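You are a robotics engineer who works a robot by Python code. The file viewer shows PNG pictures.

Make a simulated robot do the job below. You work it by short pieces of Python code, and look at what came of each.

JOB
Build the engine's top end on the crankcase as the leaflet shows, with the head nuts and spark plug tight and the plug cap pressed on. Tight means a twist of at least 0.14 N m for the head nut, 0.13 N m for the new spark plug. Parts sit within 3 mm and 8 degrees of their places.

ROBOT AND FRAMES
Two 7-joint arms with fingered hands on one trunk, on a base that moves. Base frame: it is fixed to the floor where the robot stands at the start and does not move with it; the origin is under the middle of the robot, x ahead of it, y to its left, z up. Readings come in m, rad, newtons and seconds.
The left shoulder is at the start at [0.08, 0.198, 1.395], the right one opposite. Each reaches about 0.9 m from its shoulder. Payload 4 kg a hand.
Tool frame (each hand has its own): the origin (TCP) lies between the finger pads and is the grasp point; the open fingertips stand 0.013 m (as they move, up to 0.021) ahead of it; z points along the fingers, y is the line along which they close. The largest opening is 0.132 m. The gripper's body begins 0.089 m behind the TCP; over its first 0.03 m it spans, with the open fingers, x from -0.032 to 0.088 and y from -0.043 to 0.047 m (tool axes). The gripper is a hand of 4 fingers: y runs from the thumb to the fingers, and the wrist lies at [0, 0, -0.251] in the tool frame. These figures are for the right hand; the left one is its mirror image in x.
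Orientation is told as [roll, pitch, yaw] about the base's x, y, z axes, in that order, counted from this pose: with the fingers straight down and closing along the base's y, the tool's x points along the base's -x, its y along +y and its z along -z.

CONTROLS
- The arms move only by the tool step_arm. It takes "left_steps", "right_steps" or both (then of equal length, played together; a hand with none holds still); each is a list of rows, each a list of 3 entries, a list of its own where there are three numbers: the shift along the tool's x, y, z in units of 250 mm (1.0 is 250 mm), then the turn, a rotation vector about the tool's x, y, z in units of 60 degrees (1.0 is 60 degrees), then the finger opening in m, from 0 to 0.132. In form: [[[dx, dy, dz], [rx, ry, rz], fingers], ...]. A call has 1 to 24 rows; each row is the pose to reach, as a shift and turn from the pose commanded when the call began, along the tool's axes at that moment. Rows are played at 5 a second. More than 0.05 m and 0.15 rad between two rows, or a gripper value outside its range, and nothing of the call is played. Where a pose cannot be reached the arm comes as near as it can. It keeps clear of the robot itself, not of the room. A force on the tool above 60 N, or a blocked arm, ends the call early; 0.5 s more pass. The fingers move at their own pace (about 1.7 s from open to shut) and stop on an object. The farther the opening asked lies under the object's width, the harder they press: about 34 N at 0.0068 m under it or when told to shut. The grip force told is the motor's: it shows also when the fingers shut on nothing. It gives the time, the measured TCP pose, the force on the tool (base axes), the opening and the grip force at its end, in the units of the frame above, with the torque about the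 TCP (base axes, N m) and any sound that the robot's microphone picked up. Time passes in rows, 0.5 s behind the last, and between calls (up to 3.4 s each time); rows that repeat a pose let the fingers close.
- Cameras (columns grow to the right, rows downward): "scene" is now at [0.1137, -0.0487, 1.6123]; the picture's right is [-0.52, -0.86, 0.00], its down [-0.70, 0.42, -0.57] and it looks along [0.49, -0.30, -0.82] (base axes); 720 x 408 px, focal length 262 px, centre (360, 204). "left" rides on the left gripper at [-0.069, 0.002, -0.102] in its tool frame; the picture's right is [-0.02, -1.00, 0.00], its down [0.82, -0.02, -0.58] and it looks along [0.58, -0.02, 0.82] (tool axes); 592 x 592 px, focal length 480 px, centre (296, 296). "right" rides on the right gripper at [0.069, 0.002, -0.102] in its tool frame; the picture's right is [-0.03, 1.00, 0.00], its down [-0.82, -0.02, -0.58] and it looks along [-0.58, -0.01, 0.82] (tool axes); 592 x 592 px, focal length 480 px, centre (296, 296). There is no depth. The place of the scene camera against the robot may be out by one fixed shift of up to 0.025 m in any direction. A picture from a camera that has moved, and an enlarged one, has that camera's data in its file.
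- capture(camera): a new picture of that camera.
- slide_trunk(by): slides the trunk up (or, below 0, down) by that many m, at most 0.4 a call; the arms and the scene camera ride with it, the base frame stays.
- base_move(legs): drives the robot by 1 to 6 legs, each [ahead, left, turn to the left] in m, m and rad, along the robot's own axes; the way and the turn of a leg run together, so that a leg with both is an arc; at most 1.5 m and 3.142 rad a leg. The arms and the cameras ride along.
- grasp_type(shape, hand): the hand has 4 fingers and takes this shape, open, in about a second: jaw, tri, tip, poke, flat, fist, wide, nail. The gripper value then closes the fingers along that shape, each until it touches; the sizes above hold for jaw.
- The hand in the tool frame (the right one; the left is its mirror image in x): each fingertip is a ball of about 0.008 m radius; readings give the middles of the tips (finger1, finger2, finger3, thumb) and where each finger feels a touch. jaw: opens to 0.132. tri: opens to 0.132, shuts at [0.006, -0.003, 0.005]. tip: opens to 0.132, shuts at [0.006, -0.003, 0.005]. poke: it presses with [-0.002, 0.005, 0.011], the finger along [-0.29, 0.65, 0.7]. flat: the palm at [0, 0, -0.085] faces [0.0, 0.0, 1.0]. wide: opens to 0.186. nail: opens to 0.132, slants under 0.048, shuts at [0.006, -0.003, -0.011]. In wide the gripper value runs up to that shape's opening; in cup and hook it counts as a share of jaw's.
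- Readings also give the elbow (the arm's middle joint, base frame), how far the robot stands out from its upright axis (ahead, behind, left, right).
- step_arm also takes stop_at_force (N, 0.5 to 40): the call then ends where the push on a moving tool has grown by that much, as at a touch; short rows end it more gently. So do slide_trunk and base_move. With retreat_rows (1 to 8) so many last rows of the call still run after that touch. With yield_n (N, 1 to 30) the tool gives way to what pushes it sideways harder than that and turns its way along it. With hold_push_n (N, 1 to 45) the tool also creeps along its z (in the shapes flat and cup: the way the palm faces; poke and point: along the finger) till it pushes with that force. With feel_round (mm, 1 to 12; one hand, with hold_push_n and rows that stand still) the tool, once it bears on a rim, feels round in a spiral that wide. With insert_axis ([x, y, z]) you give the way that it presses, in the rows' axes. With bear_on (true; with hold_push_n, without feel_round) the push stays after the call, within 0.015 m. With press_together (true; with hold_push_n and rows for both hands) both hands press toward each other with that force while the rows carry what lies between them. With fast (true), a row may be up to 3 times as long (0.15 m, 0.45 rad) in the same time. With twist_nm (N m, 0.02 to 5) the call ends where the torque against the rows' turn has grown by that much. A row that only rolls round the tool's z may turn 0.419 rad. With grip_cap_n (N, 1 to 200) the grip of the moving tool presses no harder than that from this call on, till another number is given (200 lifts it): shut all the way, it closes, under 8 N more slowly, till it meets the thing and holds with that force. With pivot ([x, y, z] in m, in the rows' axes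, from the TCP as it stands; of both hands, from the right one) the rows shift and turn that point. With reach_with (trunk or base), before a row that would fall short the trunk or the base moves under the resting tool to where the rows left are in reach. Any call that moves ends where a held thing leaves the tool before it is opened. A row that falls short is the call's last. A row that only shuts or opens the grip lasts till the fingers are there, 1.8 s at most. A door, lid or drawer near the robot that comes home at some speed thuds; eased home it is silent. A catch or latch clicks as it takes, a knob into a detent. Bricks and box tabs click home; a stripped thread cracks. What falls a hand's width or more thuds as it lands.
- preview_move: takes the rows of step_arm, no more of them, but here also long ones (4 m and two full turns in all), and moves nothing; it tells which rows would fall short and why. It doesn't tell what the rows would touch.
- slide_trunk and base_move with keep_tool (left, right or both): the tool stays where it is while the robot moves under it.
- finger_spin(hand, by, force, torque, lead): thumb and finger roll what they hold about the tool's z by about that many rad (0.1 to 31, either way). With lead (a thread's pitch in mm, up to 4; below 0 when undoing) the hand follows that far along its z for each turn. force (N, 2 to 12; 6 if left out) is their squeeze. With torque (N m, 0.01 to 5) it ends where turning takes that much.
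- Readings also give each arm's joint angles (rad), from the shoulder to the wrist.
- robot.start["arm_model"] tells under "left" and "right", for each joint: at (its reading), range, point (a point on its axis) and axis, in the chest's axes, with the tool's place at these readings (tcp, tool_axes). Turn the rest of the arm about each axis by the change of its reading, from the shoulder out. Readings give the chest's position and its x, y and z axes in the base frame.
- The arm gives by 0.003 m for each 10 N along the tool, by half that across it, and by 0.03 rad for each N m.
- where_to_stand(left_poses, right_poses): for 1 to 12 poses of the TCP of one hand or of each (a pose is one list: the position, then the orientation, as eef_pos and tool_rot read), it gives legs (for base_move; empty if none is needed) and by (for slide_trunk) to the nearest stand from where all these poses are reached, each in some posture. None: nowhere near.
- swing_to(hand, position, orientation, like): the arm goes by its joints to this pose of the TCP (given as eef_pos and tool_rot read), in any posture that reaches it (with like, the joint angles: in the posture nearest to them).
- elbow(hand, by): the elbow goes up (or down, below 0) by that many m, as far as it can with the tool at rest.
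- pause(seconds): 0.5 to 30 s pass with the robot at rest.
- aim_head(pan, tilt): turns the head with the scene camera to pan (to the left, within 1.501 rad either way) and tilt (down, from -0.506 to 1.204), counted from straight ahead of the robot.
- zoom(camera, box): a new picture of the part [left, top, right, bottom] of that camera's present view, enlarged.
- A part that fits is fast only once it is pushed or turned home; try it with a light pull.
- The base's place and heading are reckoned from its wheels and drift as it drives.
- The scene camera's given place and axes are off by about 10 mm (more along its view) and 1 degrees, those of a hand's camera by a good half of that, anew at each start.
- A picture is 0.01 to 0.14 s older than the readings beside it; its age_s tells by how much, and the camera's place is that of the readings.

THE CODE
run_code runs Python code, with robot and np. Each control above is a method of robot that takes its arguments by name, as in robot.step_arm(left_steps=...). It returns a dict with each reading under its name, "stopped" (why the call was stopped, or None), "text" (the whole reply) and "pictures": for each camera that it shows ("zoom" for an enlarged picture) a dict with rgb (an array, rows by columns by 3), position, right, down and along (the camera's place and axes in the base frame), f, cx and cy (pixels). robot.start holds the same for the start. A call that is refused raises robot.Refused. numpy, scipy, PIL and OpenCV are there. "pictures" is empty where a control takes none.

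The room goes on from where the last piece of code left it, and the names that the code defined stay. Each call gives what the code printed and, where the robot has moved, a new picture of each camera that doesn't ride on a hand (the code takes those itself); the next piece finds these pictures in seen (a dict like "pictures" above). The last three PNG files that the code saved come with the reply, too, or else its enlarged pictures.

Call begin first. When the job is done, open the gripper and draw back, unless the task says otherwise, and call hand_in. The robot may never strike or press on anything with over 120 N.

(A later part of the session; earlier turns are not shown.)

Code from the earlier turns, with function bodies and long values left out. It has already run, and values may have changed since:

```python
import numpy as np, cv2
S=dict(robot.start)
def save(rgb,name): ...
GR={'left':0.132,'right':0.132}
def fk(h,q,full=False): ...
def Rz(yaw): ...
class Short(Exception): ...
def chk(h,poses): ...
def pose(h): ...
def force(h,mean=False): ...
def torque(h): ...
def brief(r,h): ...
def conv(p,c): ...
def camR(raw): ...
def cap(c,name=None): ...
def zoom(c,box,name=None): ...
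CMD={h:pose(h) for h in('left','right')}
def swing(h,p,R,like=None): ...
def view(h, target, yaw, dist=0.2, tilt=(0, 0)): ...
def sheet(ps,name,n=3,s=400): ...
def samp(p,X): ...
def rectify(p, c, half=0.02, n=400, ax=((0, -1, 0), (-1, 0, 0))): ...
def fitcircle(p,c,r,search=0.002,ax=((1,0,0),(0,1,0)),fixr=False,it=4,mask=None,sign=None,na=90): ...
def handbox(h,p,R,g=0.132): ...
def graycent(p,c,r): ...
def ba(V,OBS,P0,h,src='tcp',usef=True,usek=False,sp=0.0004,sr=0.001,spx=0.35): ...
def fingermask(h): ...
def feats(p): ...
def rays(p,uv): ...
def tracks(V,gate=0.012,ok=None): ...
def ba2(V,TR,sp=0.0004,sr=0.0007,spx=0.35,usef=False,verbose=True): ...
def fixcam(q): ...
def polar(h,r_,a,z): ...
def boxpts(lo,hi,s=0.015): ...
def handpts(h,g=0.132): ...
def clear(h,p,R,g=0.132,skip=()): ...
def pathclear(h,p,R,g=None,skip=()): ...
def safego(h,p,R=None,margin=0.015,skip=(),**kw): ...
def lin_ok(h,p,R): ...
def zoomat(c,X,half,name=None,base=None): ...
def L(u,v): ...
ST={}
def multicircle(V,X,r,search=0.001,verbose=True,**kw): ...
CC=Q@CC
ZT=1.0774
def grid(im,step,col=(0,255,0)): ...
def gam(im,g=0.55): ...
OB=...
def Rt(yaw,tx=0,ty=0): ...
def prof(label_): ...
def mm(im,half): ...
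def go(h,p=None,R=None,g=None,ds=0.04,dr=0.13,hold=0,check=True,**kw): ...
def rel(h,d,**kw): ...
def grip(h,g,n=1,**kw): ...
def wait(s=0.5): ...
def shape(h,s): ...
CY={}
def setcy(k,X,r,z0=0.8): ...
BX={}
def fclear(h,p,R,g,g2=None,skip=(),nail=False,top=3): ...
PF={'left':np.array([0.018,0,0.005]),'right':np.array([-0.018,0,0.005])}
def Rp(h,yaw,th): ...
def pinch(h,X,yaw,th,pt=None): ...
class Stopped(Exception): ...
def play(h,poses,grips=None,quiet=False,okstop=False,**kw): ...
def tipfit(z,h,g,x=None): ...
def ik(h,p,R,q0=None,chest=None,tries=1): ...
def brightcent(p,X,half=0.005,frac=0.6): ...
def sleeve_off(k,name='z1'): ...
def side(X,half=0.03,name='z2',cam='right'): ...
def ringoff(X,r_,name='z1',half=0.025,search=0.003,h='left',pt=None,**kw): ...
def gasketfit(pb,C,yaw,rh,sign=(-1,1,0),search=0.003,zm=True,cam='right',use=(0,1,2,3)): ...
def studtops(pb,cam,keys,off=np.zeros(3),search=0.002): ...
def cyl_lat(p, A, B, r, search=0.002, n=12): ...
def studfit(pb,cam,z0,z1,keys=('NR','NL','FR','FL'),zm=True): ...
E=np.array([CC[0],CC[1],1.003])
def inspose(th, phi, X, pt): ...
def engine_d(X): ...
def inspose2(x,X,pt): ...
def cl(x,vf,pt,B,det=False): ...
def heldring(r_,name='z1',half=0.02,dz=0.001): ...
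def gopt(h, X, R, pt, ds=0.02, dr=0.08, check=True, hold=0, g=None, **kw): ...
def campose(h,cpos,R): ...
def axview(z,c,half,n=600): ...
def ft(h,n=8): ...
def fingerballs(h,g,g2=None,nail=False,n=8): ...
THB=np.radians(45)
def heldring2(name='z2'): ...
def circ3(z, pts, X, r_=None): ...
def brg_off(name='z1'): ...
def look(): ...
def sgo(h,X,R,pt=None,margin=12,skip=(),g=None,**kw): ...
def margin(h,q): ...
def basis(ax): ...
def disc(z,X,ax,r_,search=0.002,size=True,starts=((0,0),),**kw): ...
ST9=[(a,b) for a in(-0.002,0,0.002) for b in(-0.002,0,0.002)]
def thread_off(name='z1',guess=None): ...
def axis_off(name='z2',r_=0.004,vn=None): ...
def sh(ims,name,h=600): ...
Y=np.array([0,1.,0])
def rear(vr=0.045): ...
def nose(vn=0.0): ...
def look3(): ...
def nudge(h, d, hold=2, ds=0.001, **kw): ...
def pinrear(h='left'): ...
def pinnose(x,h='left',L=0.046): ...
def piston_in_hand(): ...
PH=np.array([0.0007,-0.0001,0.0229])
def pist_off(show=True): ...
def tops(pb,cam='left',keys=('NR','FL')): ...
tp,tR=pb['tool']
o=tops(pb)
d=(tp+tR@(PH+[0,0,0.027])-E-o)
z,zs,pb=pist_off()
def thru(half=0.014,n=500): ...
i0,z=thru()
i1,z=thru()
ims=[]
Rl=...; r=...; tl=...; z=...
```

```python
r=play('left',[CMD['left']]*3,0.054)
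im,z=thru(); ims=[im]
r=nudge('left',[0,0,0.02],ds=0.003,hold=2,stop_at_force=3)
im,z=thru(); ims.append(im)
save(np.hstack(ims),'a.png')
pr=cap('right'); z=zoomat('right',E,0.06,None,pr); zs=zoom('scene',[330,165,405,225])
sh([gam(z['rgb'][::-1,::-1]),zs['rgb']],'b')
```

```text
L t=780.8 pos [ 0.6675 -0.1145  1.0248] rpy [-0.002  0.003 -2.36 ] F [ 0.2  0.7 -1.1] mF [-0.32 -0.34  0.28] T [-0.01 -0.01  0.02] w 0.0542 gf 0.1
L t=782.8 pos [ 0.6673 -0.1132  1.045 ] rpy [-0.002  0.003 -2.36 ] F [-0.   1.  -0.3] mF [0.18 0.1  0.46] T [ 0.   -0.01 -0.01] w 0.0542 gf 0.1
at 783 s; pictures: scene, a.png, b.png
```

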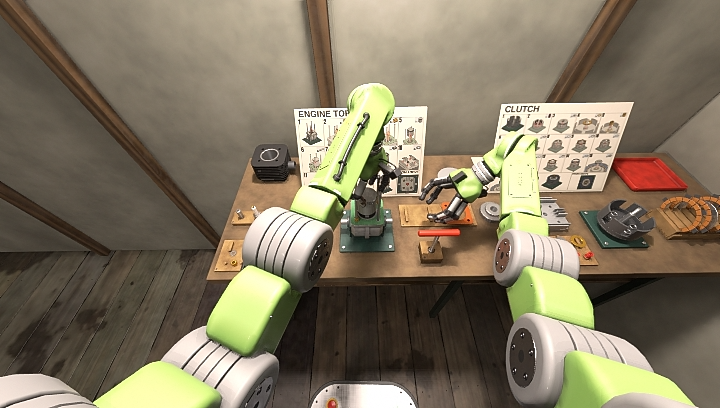

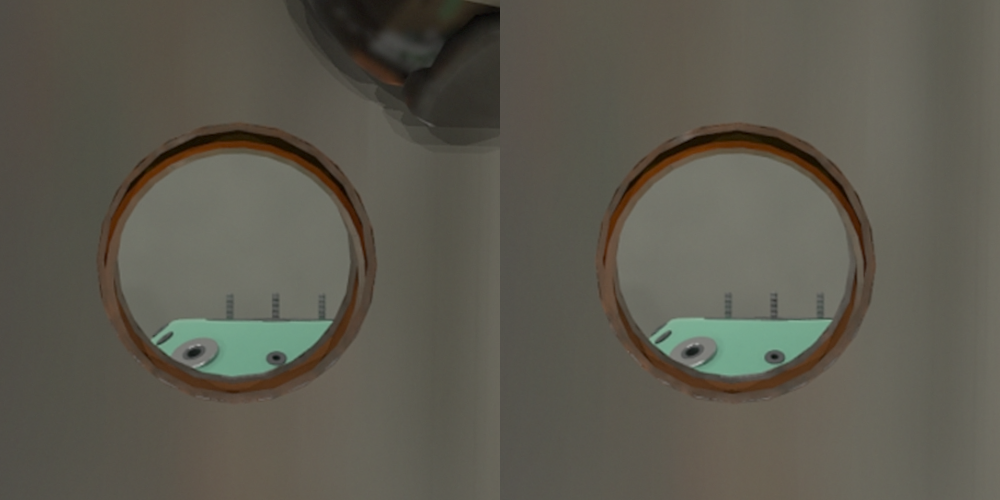

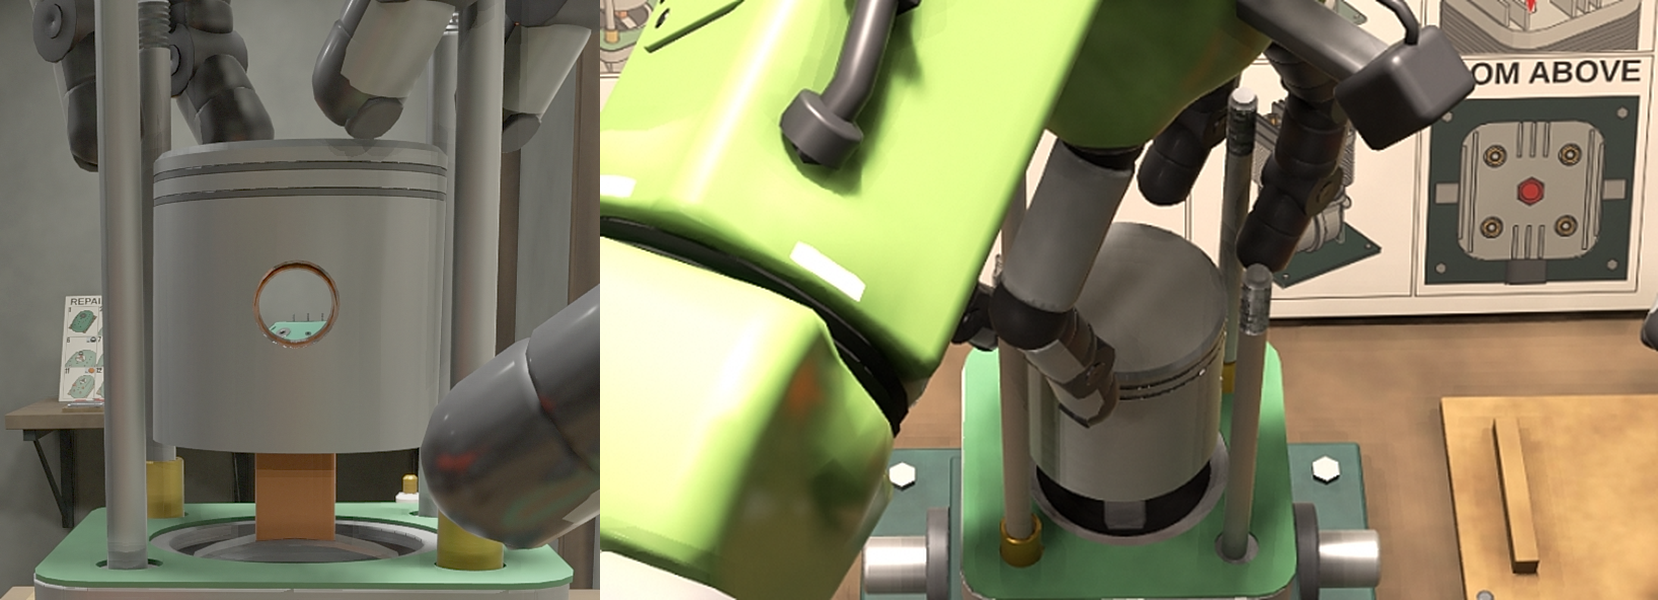

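```python
r=nudge('left',[0,0,0.065],ds=0.008,hold=0,stop_at_force=4)
BX.pop('piston',None); OB.pop('piston',None); CY['pist']=(CC[0],CC[1],0.0284,0.975,1.033)
tl,Rl=pose('left')
sgo('left',np.array([0.68,0.05,1.11]),Rz(-1.9),margin=12,g=0.026)
RPIN=Rp('left',-0.75,THB)
sgo('left',np.array([0.70,0.22,1.03]),RPIN,PF['left'],margin=20,g=0.026)
PIN=np.array([0.7199,0.3004,0.8975])
sgo('left',PIN+[0,0,0.022],RPIN,PF['left'],margin=10,g=0.026,hold=2)
pb=cap('left','a'); tp,tR=pb['tool']; z=zoomat('left',PIN,0.016,'b',pb)
c,r_,e=disc(z,PIN,np.array([0,0,1.]),0.004,0.0015,size=True,starts=ST9); print(c,r_,e,(c-(tp+tR@PF['left']))*1e3)
```

```text
L t=785.8 pos [ 0.6661 -0.1153  1.1109] rpy [-0.002  0.003 -2.36 ] F [ 0.5 -0.5  0. ]  T [ 0.01  0.   -0.02] w 0.0542 gf 0.1
L t=787.5 pos [0.6816 0.0527 1.1098] rpy [-0.002  0.001 -1.898] F [ 0.6 -0.4 -0.5]  T [-0.01  0.03  0.01] w 0.0256 gf 0.1
L t=791.4 pos [0.706  0.2115 1.0458] rpy [ 0.004 -0.787 -0.755] F [0.2 0.1 1.2]  T [-0.    0.02 -0.01] w 0.0256 gf 0.1
L t=793.3 pos [0.7279 0.2944 0.9353] rpy [ 0.004 -0.787 -0.755] F [ 0.5  0.6 -0.4] mF [ 0.09  0.33 -0.27] T [0.   0.   0.01] w 0.0256 gf 0.1
[0.7213 0.3008 0.8965] 0.0039754874831638585 1.7485883634709755e-05 [  0.5906   0.3325 -22.567 ]
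at 793 s; pictures: scene, a.png, b.png
```

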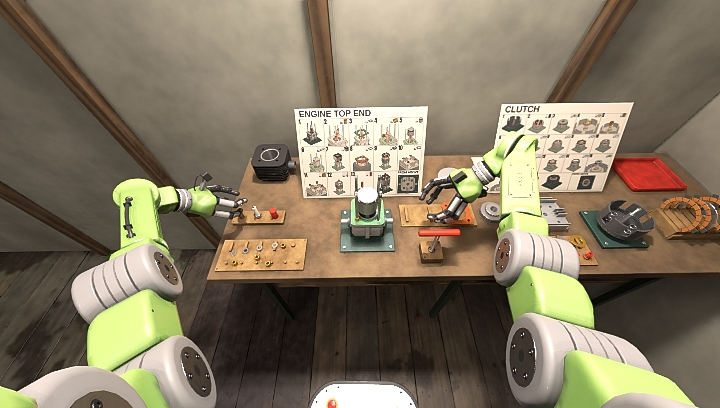

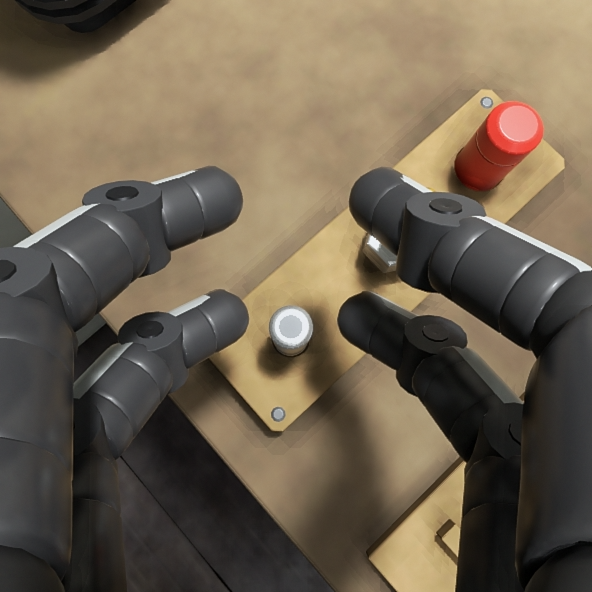

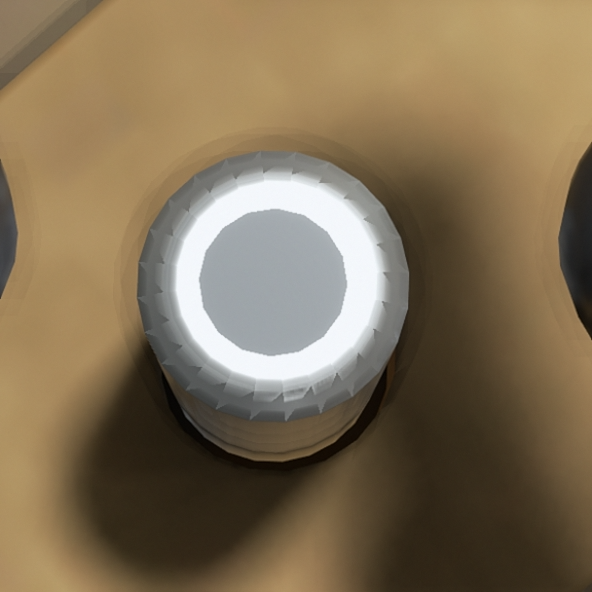

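```python
def pin_off():
    pb=cap('left'); tp,tR=pb['tool']; z=zoomat('left',PIN,0.016,'b',pb)
    c,r_,e=disc(z,PIN,np.array([0,0,1.]),0.004,0.0015,size=True,starts=ST9); d=c-(tp+tR@PF['left']); print(c,'r %.2f'%(r_*1e3),'off',d*1e3); return d
r=nudge('left',[0.0006,0.0003,-0.026],ds=0.004,hold=2,stop_at_force=3)
d=pin_off()
r=nudge('left',[d[0],d[1],d[2]-0.010],ds=0.002,hold=2,stop_at_force=3)
d=pin_off()
```

```text
L t=795.3 pos [0.7282 0.2958 0.9089] rpy [ 0.001 -0.788 -0.756] F [0.4 0.1 0.2] mF [ 0.66 -0.14  0.09] T [-0.03  0.02 -0.01] w 0.0256 gf 0.1
[0.7205 0.3005 0.8973] r 3.99 off [-1.066  -1.495   4.3595]
L t=796.5 pos [0.7277 0.293  0.9049] rpy [ 0.005 -0.787 -0.756] F [0.1 0.1 0.1] mF [-0.19 -0.31 -0.4 ] T [ 0.02 -0.03  0.02] w 0.0256 gf 0.0
[0.7212 0.3003 0.8986] r 4.03 off [0.4713 0.6181 9.9537]
at 797 s; pictures: scene, b.png
```

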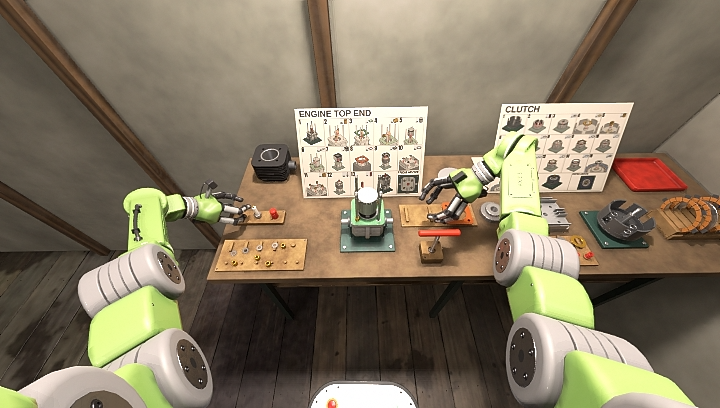

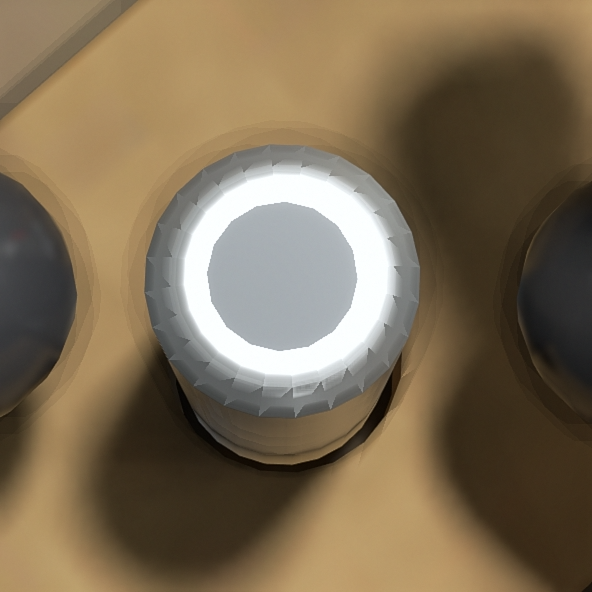

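```python
r=nudge('left',[0.0003,0.0004,0],hold=1,quiet=True)
r=play('left',[CMD['left']]*3,0.0,grip_cap_n=5); print(r['left_fingertips'])
d=pin_off()
r=nudge('left',[0,0,0.016],ds=0.002,hold=0)
r=nudge('left',[0,0,0.035],ds=0.008,hold=2)
pb=cap('left','a')
REAR=PF['left']+Rp('left',0,THB).T@[0,0,0.010]; PAX=np.array([np.sin(THB),0,np.cos(THB)])
x=pinrear(); n_,a_=pinnose(x); print(r['left_fingertips'])
```

```text
L t=798.8 pos [0.7285 0.2937 0.9031] rpy [ 0.004 -0.787 -0.756] F [0.8 1.  0.1] mF [-0.03 -0.22  0.04] T [-0.01 -0.02  0.02] w 0.0028 gf 5.0
   | left_touch: [-, [0.0179, 0.0077, 0.0047], [0.0191, -0.0072, 0.0047], -]
[[-0.0176, 0.0056, 0.0056], [0.0182, 0.0126, 0.0056], [0.0179, -0.0132, 0.0054], [-0.0188, -0.0055, 0.0048]]
[0.7214 0.3005 0.8971] r 3.99 off [-0.0941  0.261  10.3921]
L t=800.7 pos [0.7266 0.2925 0.92  ] rpy [ 0.002 -0.787 -0.756] F [-0.2 -0.6 -1.2]  T [-0.01 -0.02  0.01] w 0.0029 gf 5.1
   | left_touch: [-, [0.0187, 0.0082, 0.005], [0.0189, -0.0061, 0.0049], -]
L t=802.3 pos [0.7258 0.2945 0.9541] rpy [ 0.002 -0.787 -0.756] F [-0.8 -0.6 -0.6] mF [-0.56 -0.06 -0.13] T [0.03 0.01 0.  ] w 0.0029 gf 4.9
   | left_touch: [-, [0.0178, 0.0089, 0.0053], [0.0195, -0.0065, 0.0053], -]
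rear in tool [10.76  0.25 -2.57] was [10.93  0.   -2.07] r 4.01 e 0.018
nose [43.39 -0.34 29.85] axis [ 0.709 -0.013  0.705] e 0.019
[[-0.0184, 0.0055, 0.0041], [0.0182, 0.0126, 0.0056], [0.0179, -0.0132, 0.0054], [-0.0188, -0.0055, 0.0048]]
at 802 s; pictures: scene, a.png, b.png
```

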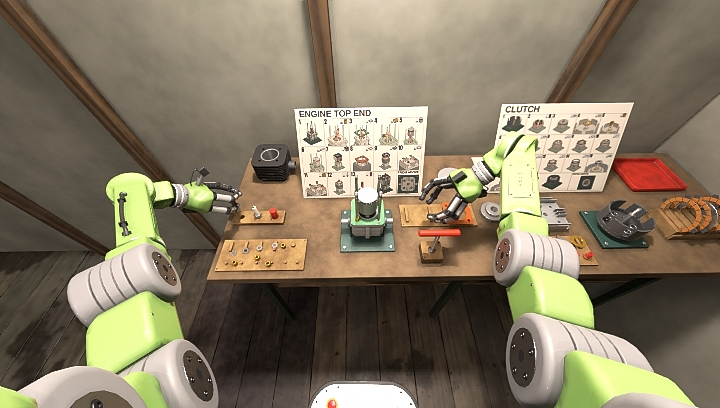

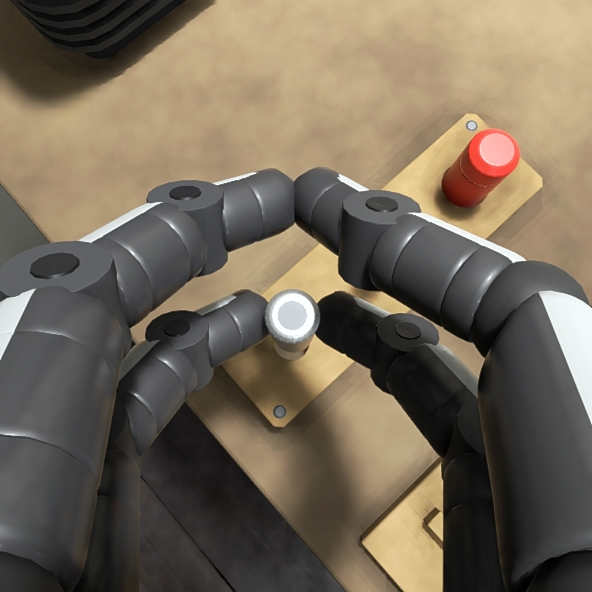

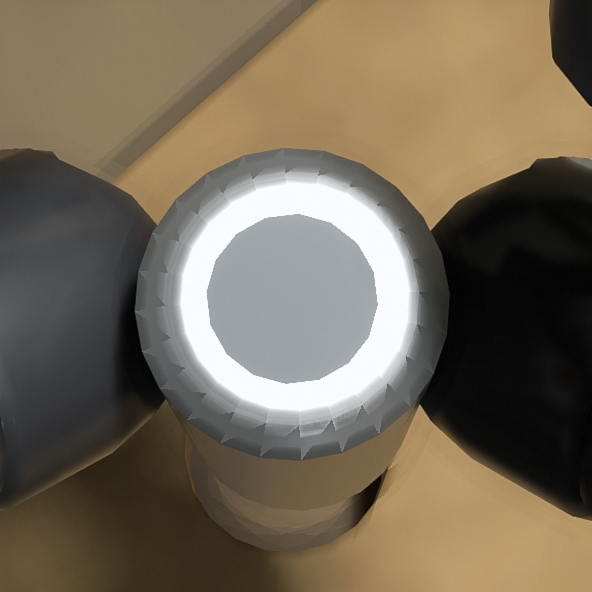

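```python
REAR,PFR,PAX=x,n_,a_
R0_=Rp('left',0,THB)
sgo('left',np.array([0.68,0.17,1.03]),R0_,PF['left'],margin=20)
_,RI=inspose2([THB,np.radians(92),0],E,PFR)
print(RI@PAX)
sgo('left',E+[0,0.16,0.02],RI,PF['left'],margin=20,dr=0.09)
print(S['left_joint angles'])
x=pinrear(); n_,a_=pinnose(x)
REAR,PFR,PAX=x,n_,a_
sgo('left',E+[0,0.05,0.0],RI,PFR,margin=8,hold=2)
i0,z=thru(); zs=zoom('scene',[325,180,395,220]); pb=cap('left')
sh([i0,zs['rgb'],pb['rgb']],'a',450)
```

```text
L t=804.7 pos [0.6892 0.1687 1.0471] rpy [ 0.004 -0.785 -0.001] F [ 0.8 -0.5 -0.4]  T [ 0.    0.   -0.01] w 0.0029 gf 4.7
   | left_touch: [-, [0.0185, 0.0081, 0.0051], [0.0183, -0.0073, 0.0049], -]
[-0.0028 -0.9999  0.0129]
L t=808.8 pos [0.6785 0.0631 1.0223] rpy [-1.548  0.027  0.792] F [ 0.6  0.9 -1.1]  T [-0.01 -0.05  0.01] w 0.0029 gf 5.0
   | left_touch: [-, [0.0189, 0.0077, 0.0055], [0.0187, -0.0066, 0.0053], -]
[0.415, -0.436, 1.286, 0.48, 2.044, -1.379, 1.735]
rear in tool [10.91  0.27 -2.52] was [10.76  0.25 -2.57] r 4.00 e 0.017
nose [43.61  0.16 29.83] axis [ 0.711 -0.002  0.703] e 0.011
L t=809.9 pos [ 0.6773 -0.012   1.0042] rpy [-1.549  0.026  0.782] F [ 0.8 -0.1 -0.7] mF [ 0.11 -0.74 -0.67] T [ 0.   -0.05 -0.04] w 0.0029 gf 4.7
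   | left_touch: [-, [0.0182, 0.0085, 0.0045], [0.019, -0.0073, 0.0043], -]
at 810 s; pictures: scene, b.png, a.png
```

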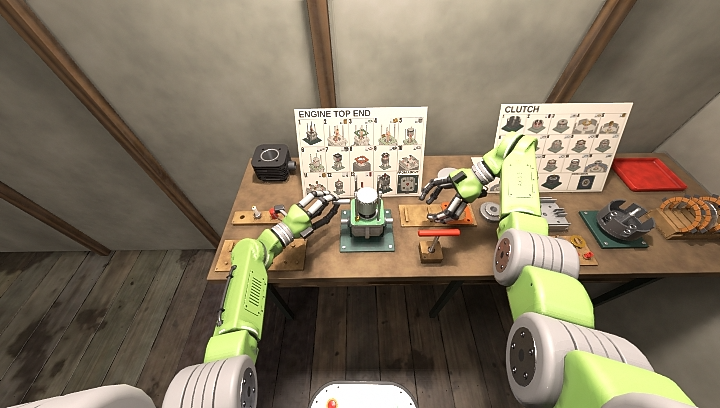

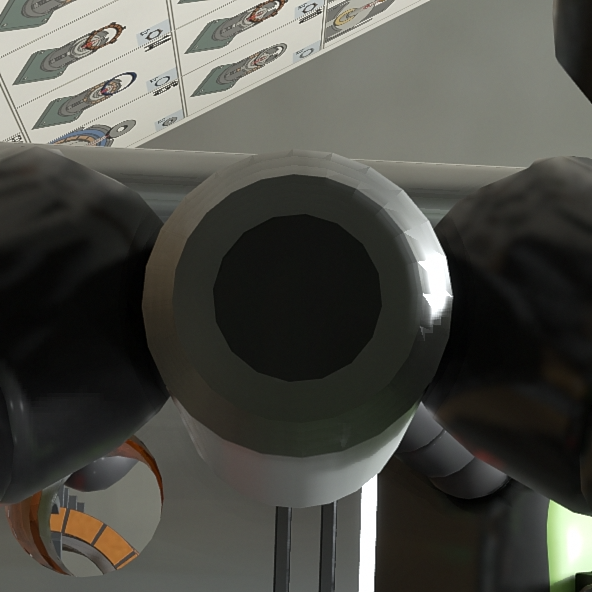

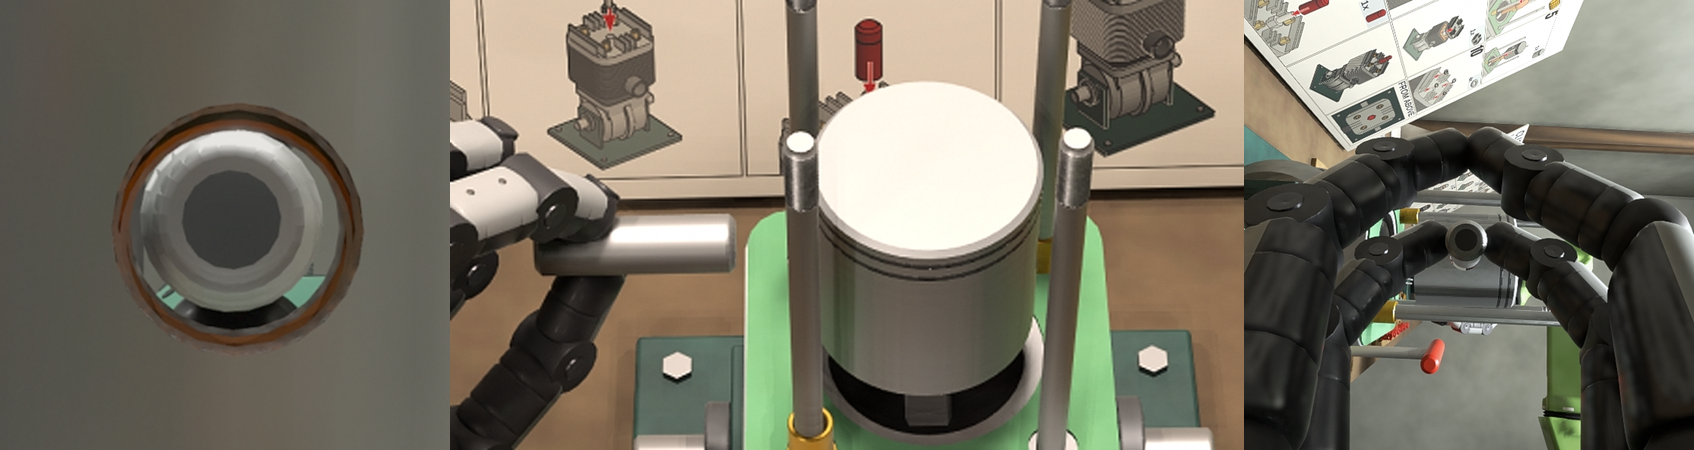

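```python
XZ=((1,0,0),(0,0,1))
def pin_axis(vn=None,show=True):
    tl,Rl=pose('left'); fr=tl+Rl@PFR
    vn=fr[1] if vn is None else E[1]+vn
    z=side(E,0.014,None)
    cn,rn,en=disc(z,E+[0,-0.0277,0],Y,0.0078,0.0012,size=False,starts=ST9)
    # the piston's axis is taken along v through the near hole
    cp,rp,ep=disc(z,np.array([cn[0],vn,cn[2]]),Y,0.004,0.0012,size=False,starts=ST9)
    d=(cn-cp)*[1,0,1]; print('hole',((cn-E)*1e3).round(2),'%.2f'%(rn*1e3),'nose',((cp-E)*1e3).round(2),'%.2f'%(rp*1e3),'off',(d*1e3).round(2))
    return d,gam(rectify(z,cn,0.011,450,((1,0,0),(0,0,-1))),0.7)
d,im=pin_axis()
nudge('left',d+[0,-0.0175,0],ds=0.003,stop_at_force=2)
d,im2=pin_axis(); zs=zoom('scene',[325,180,395,220]); sh([im,im2,zs['rgb']],'a',450)
x=pinrear()
```

```text
hole [  0.81 -27.7   -0.23] 7.79 nose [ 0.51 49.48  0.24] 3.96 off [ 0.3  -0.   -0.47]
L t=811.7 pos [ 0.6789 -0.0271  1.0031] rpy [-1.549  0.026  0.782] F [-0.5 -0.3 -0.3] mF [-0.1  -0.   -0.49] T [ 0.01  0.   -0.01] w 0.0029 gf 5.2
   | left_touch: [-, [0.0181, 0.0079, 0.0048], [0.0192, -0.0072, 0.0044], -]
hole [  0.79 -27.7   -0.2 ] 7.79 nose [ 1.21 34.32  0.59] 4.00 off [-0.41 -0.   -0.79]
rear in tool [10.86  0.26 -2.55] was [10.91  0.27 -2.52] r 4.00 e 0.018
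at 812 s; pictures: scene, a.png, b.png
```

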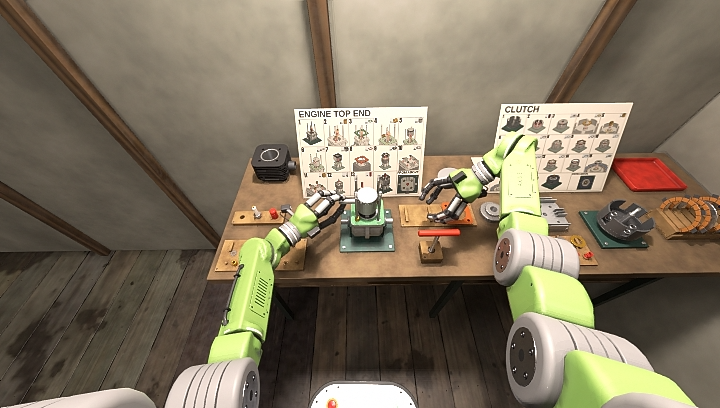

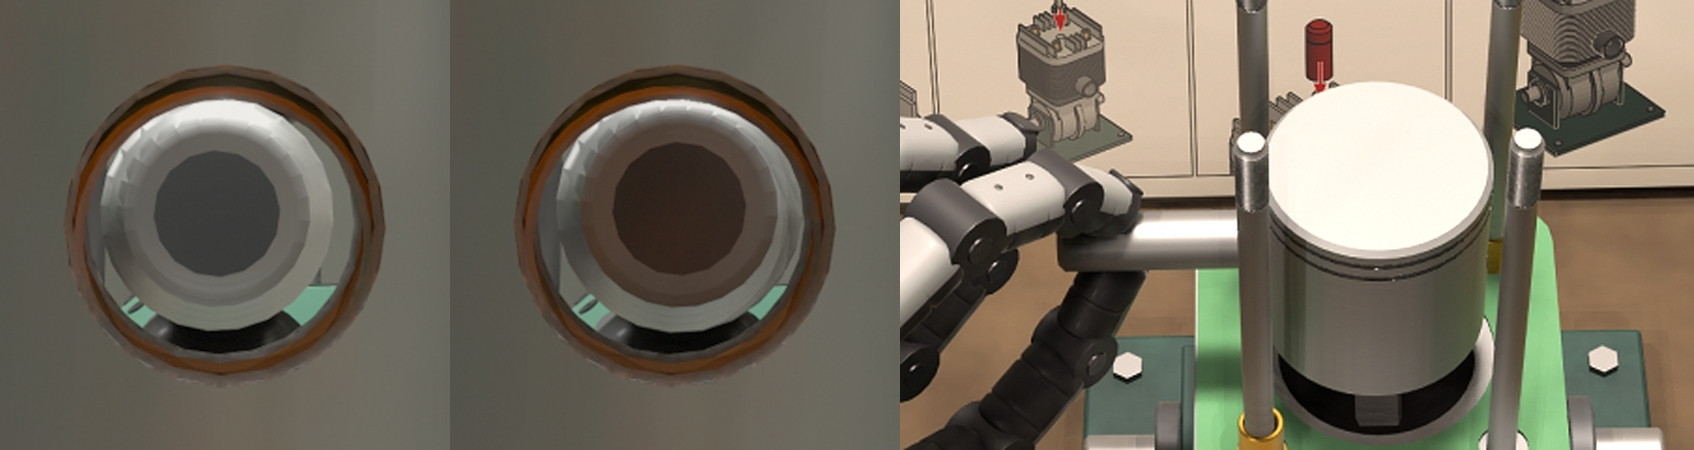

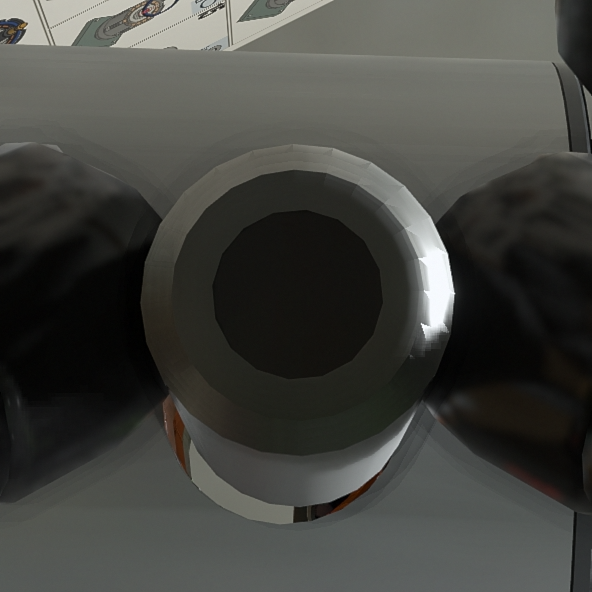

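```python
ims=[]
for step in (0.003,0.003,0.004):
    r=nudge('left',d*0.8+[0,-step,0],ds=0.001,stop_at_force=2,quiet=True)
    print('F',force('left',True).round(2),r['stopped'])
    d,im=pin_axis(); ims.append(im)
    if r['stopped'] or np.linalg.norm(d)>0.0012: break
save(np.hstack(ims),'a.png'); zs=zoom('scene',[325,180,395,220],'b')
```

```text
F [-0.07  0.33 -0.49] None
hole [  0.76 -27.7   -0.18] 7.79 nose [ 0.88 29.95 -0.23] 3.98 off [-0.12 -0.    0.04]
F [-0.24  0.08 -0.4 ] None
hole [  0.77 -27.7   -0.17] 7.79 nose [ 0.16 26.8  -0.11] 3.98 off [ 0.61 -0.   -0.05]
F [-0.37 -0.19 -0.69] None
hole [  0.68 -27.7   -0.2 ] 7.80 nose [ 0.61 22.24 -0.38] 3.97 off [ 0.07 -0.    0.18]
at 816 s; pictures: scene, a.png, b.png
```

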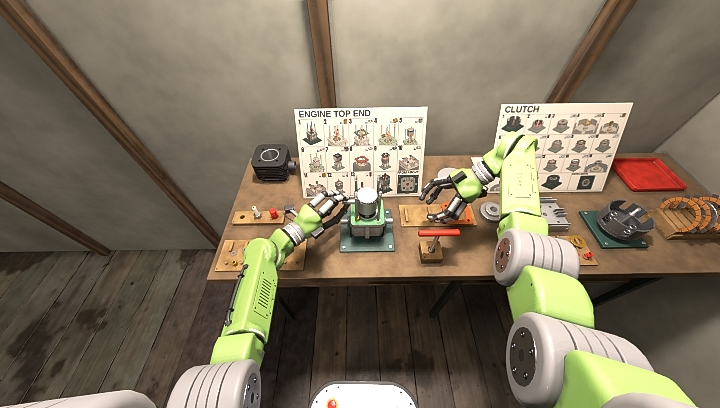

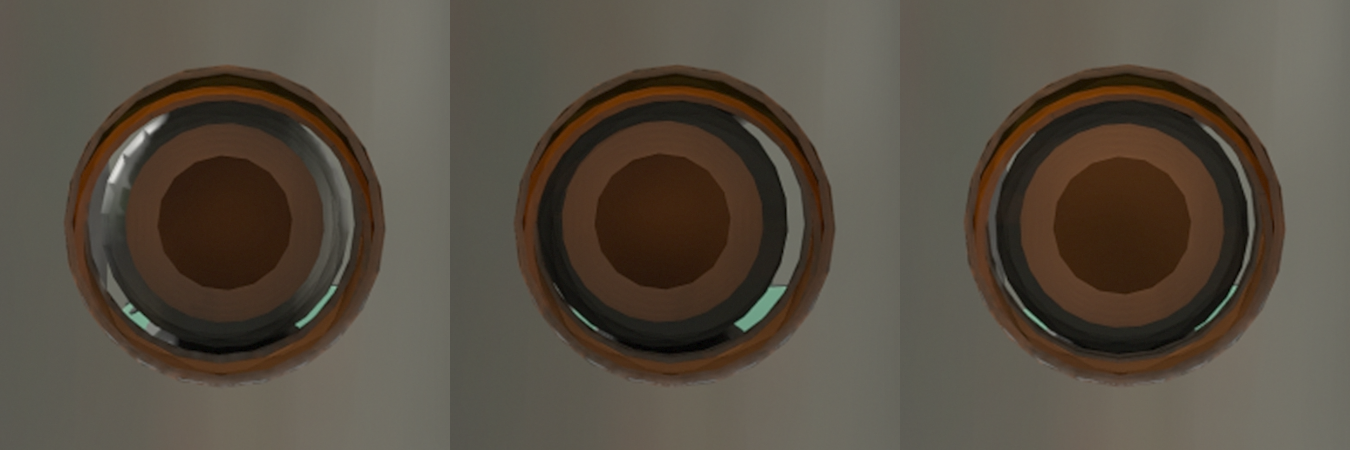

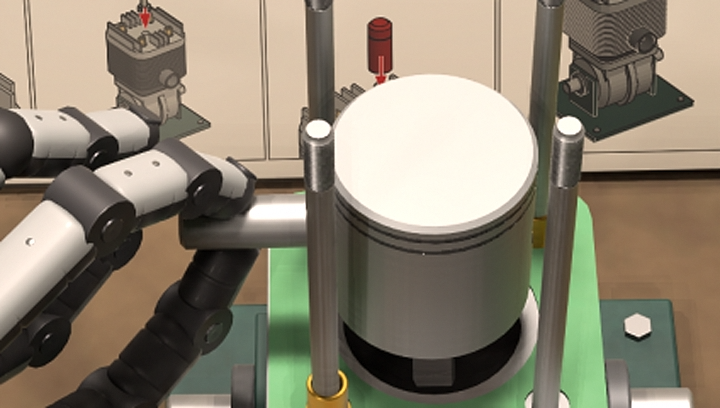

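```python
ims=[]
for step in (0.005,0.005,0.004,0.004):
    r=nudge('left',(d+[0,0,-0.0002])*0.8+[0,-step,0],ds=0.001,stop_at_force=2.5,quiet=True)
    print('F',force('left',True).round(2),r['stopped'])
    d,im=pin_axis(); ims.append(im)
    if r['stopped'] or np.linalg.norm(d)>0.0012: break
save(np.hstack(ims),'a.png'); zs=zoom('scene',[325,180,395,220],'b'); x=pinrear()
```

```text
F [-0.13 -0.15  0.09] None
hole [  1.05 -27.7   -0.16] 7.79 nose [ 1.05 18.8  -0.53] 3.98 off [ 0.01 -0.    0.37]
F [-0.49 -0.1  -0.6 ] None
hole [  0.76 -27.7   -0.17] 7.79 nose [ 1.05 12.53 -0.3 ] 3.98 off [-0.29 -0.    0.13]
F [ 0.22 -0.12 -0.2 ] None
hole [  0.52 -27.7   -0.15] 7.80 nose [ 0.46  9.29 -0.36] 3.98 off [ 0.06 -0.    0.21]
F [ 0.06 -0.22 -0.06] None
hole [  0.62 -27.7   -0.18] 7.82 nose [ 0.59  3.34 -0.55] 3.97 off [ 0.03 -0.    0.37]
rear in tool [10.87  0.2  -2.47] was [10.91  0.27 -2.52] r 4.00 e 0.017
at 823 s; pictures: scene, a.png, b.png
```

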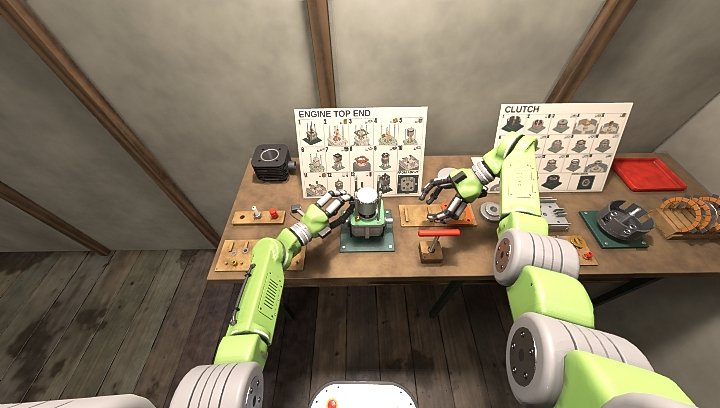

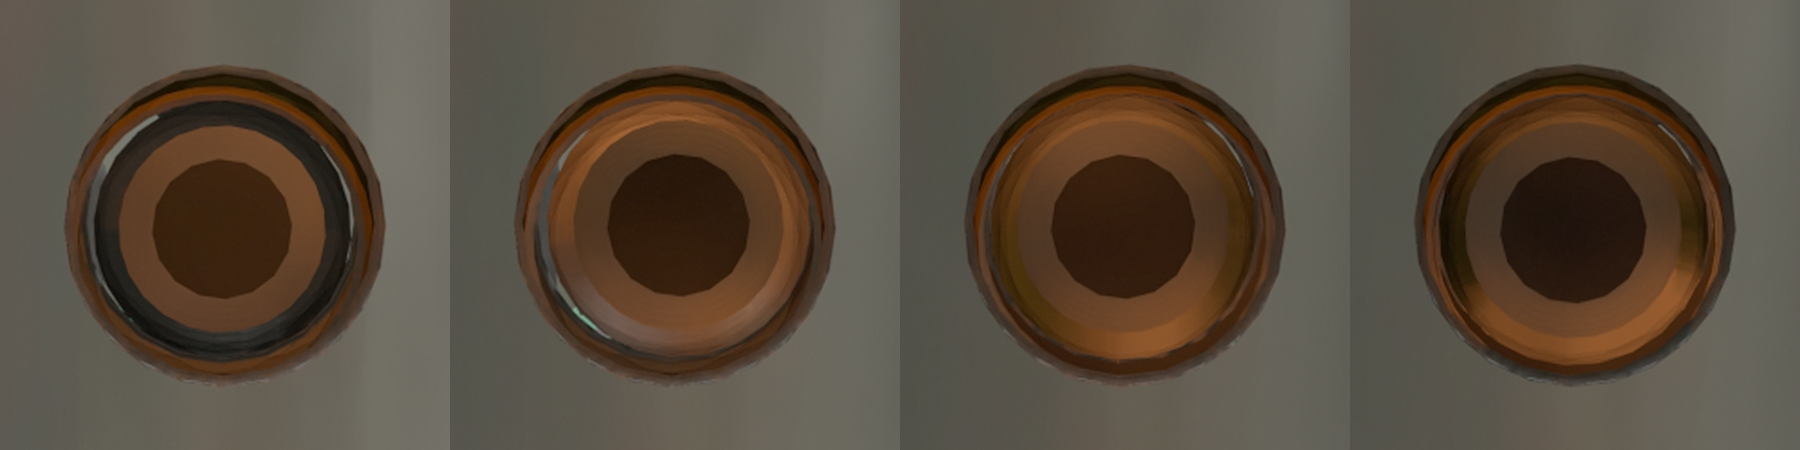

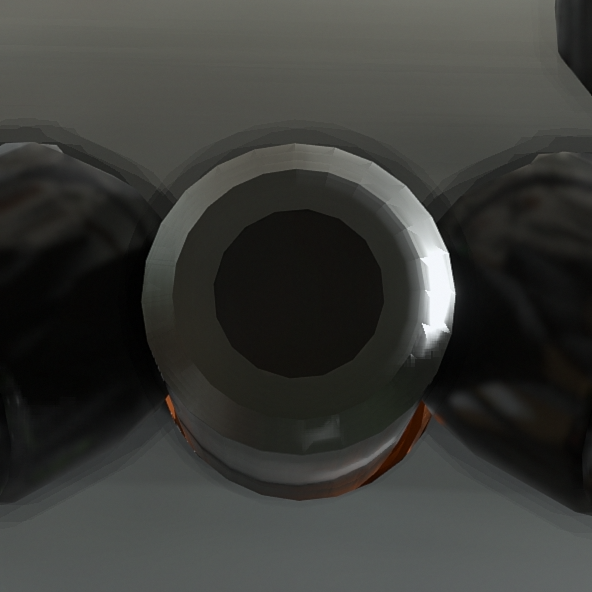

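```python
tl,Rl=pose('left'); print(fclear('left',tl,Rl,0.021,0.021,top=5))
r=play('left',[CMD['left']]*2,0.021)
r=nudge('left',[0,0.03,0],ds=0.004,hold=2,stop_at_force=3)
def pin_v(v0):
    pb=cap('left'); z=zoomat('left',E+[0,v0,0],0.016,None,pb)
    c,r_,e=disc(z,E+[0.0005,v0,-0.0003],Y,0.004,0.0015,size=True,starts=ST9); print('rear',((c-E)*1e3).round(2),'r %.2f e %.3f'%(r_*1e3,e*1e3)); return c,z
c,z=pin_v(0.049); d,im=pin_axis(0.003); zs=zoom('scene',[325,180,395,220]); sh([z['rgb'],im,zs['rgb']],'a',450)
```

```text
[(1.6, 'pist'), (3.5, 'case'), (14.6, 'stNL'), (17.5, 'stFL'), (18.5, 'shaft')]
L t=824.1 pos [ 0.6774 -0.058   1.0039] rpy [-1.548  0.027  0.782] F [-0.1 -0.1  0.5] mF [ 0.03 -0.03 -0.33] T [ 0.   -0.01  0.02] w 0.0201 gf 0.1
L t=826.3 pos [ 0.6783 -0.0252  1.0025] rpy [-1.548  0.027  0.782] F [ 0.4 -0.1 -0.7] mF [-0.07  0.15  0.42] T [-0.01 -0.02  0.04] w 0.0201 gf 0.0
rear [ 0.02 51.05 -0.11] r 4.05 e 0.015
hole [  0.74 -27.7   -0.2 ] 7.83 nose [ 0.61  3.   -0.7 ] 3.96 off [ 0.13 -0.    0.5 ]
at 826 s; pictures: scene, a.png
```

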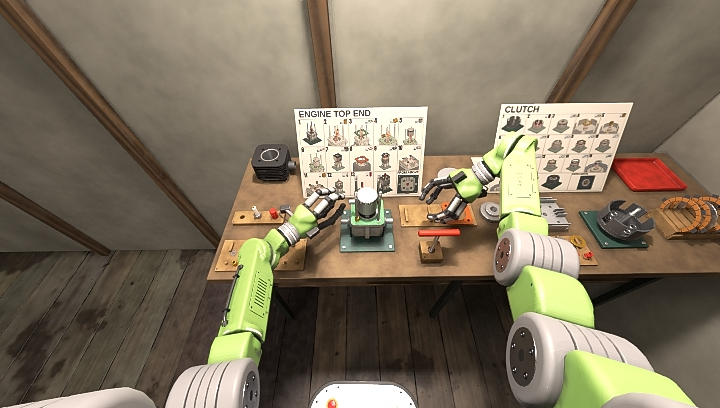

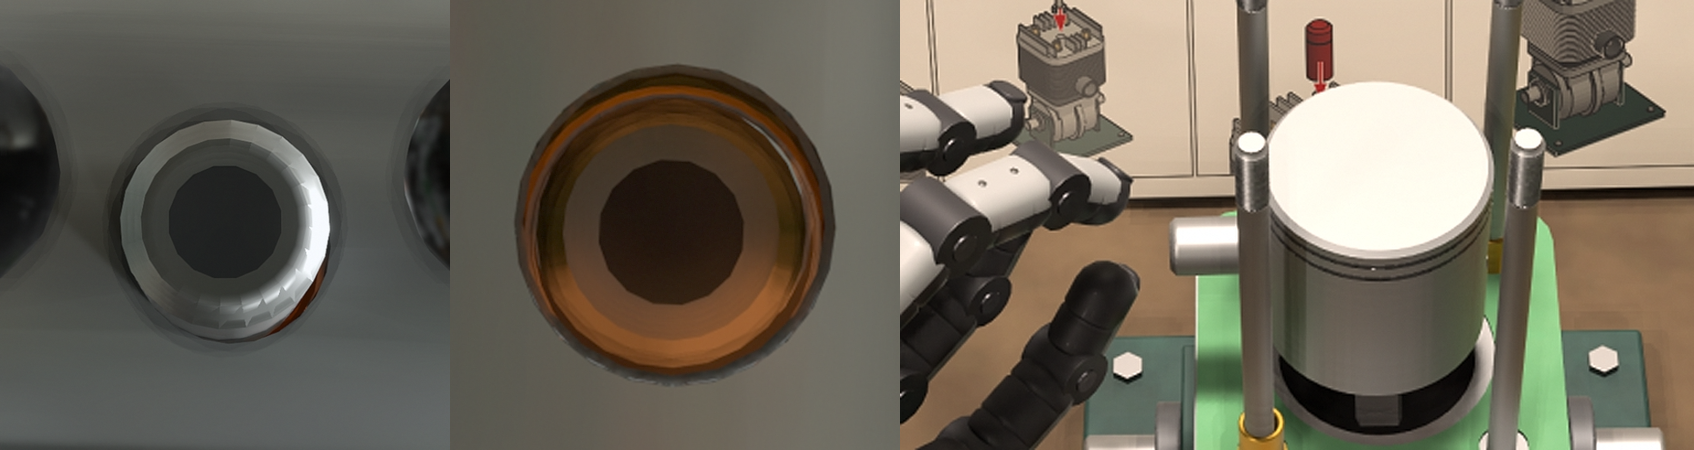

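```python
r=nudge('left',[-0.01,0.06,0.03],ds=0.02,hold=0)
r=shape('left','poke'); print(r['left_fingertips'],r['left_gripper_width']); CMD['left']=pose('left')
pb=cap('left','a'); tl,Rl=pose('left'); zs=zoom('scene',[270,165,360,235],'b')
```

```text
L t=827.7 pos [0.668  0.0333 1.032 ] rpy [-1.548  0.027  0.782] F [-0.5 -0.2 -0.3]  T [-0.    0.02  0.02] w 0.0201 gf 0.0
[[-0.0175, 0.0106, -0.031], [0.0184, 0.0093, -0.0306], [0.0187, -0.0094, -0.0295], [-0.0009, 0.0019, 0.0065]] 0.0
at 829 s; pictures: scene, a.png, b.png
```

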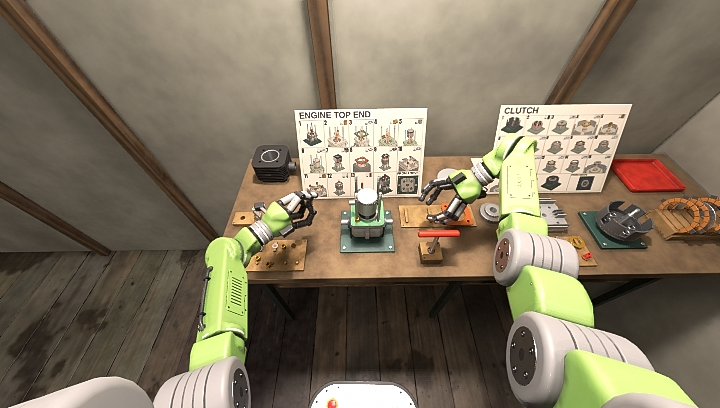

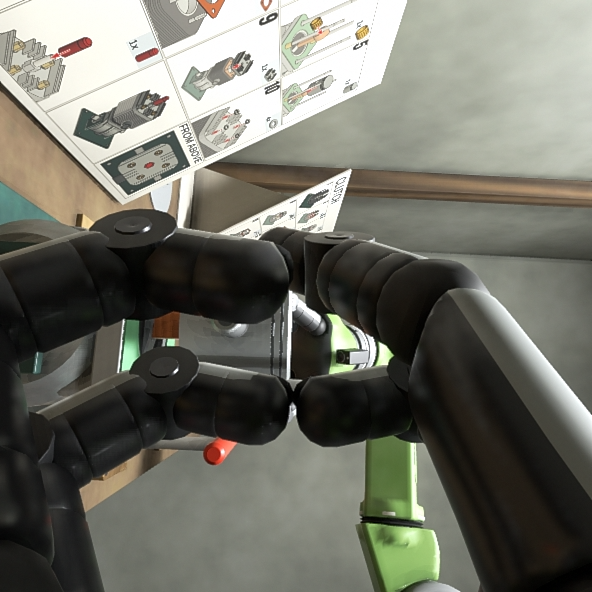

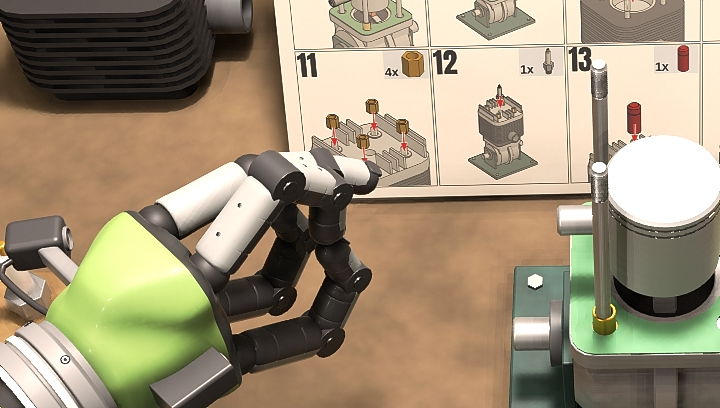

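```python
PK=np.array([-0.0005,0.0015,0.006]); GR['left']=0.0
_,RK=inspose2([np.radians(18),np.radians(90),0],E,PK); print(RK)
for v in (0.09,0.033):
    print(ik('left',E+[0,v,0]-RK@PK,RK,tries=2))
gopt('left',E+[0,0.11,0.012],RK,PK)
gopt('left',E+[0.0003,0.066,-0.001],RK,PK,ds=0.008,hold=2,stop_at_force=3)
print(S['left_fingertips'])
pb=cap('left','a'); zs=zoom('scene',[315,175,395,220],'b')
```

```text
[[-0.9511  0.      0.309 ]
 [-0.309   0.     -0.9511]
 [-0.     -1.      0.    ]]
(np.float64(7.501068894508169e-05), array([ 0.3018,  0.0729,  0.8706,  0.2877,  2.1723, -1.8473,  1.8144]))
(np.float64(5.9724497764546364e-05), array([ 0.1746,  0.0027,  0.9196,  0.3226,  2.139 , -1.6842,  1.7497]))
L t=831.0 pos [0.6658 0.0026 1.0177] rpy [-1.568  0.004  0.315] F [0.9 0.  0.1]  T [ 0.02  0.01 -0.03] w 0.0 gf 0.1
L t=833.4 pos [ 0.6669 -0.0411  1.0032] rpy [-1.57  -0.005  0.316] F [-0.9  0.4  0.3] mF [ 0.47 -0.07 -0.23] T [0.01 0.02 0.02] w 0.0 gf 0.0
[[-0.0176, 0.0105, -0.0328], [0.0179, 0.0113, -0.0333], [0.0177, -0.0112, -0.033], [-0.0001, 0.0005, 0.0056]]
at 833 s; pictures: scene, a.png, b.png
```

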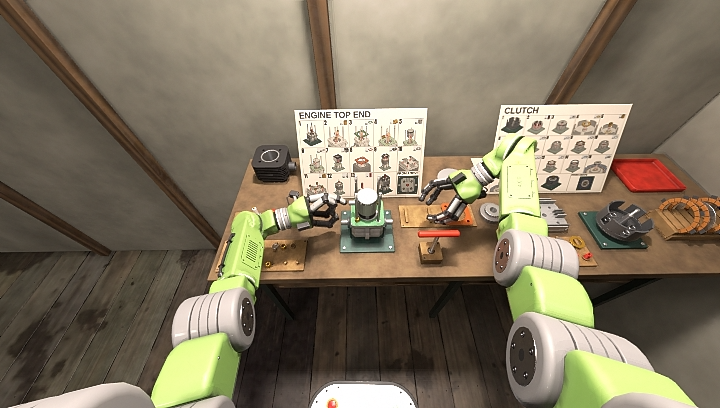

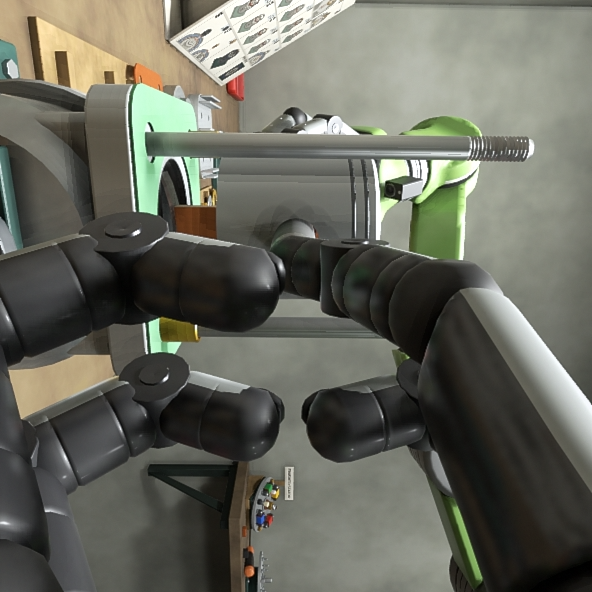

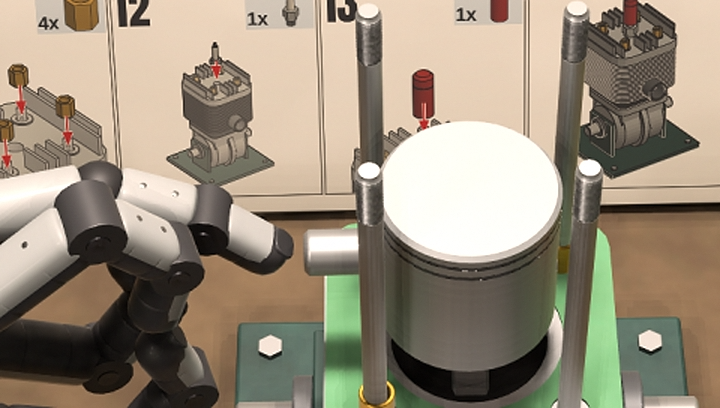

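```python
PK=np.array([-0.0001,0.0005,0.0056])
tl,Rl=pose('left'); print((tl+Rl@PK-E)*1e3)
r=nudge('left',[0,-0.021,-0.0005],ds=0.0015,stop_at_force=4)
tl,Rl=pose('left'); print((tl+Rl@PK-E)*1e3)
d,im=pin_axis(-0.012); pb=cap('left'); z=zoomat('left',E+[0,0.03,0],0.02,None,pb); zs=zoom('scene',[325,180,395,220]); sh([z['rgb'],im,zs['rgb']],'a',450)
```

```text
[ 0.8846 66.9254 -0.304 ]
L t=837.0 pos [ 0.6651 -0.0628  1.0032] rpy [-1.568 -0.005  0.316] F [-0.3 -0.4  0.4] mF [ 0.04  0.67 -0.3 ] T [-0.    0.01  0.01] w 0.0 gf 0.1
[-0.9093 45.2432 -0.3152]
hole [  0.06 -27.7   -0.24] 7.83 nose [ -0.28 -12.    -0.89] 3.98 off [ 0.34 -0.    0.65]
at 837 s; pictures: scene, a.png
```

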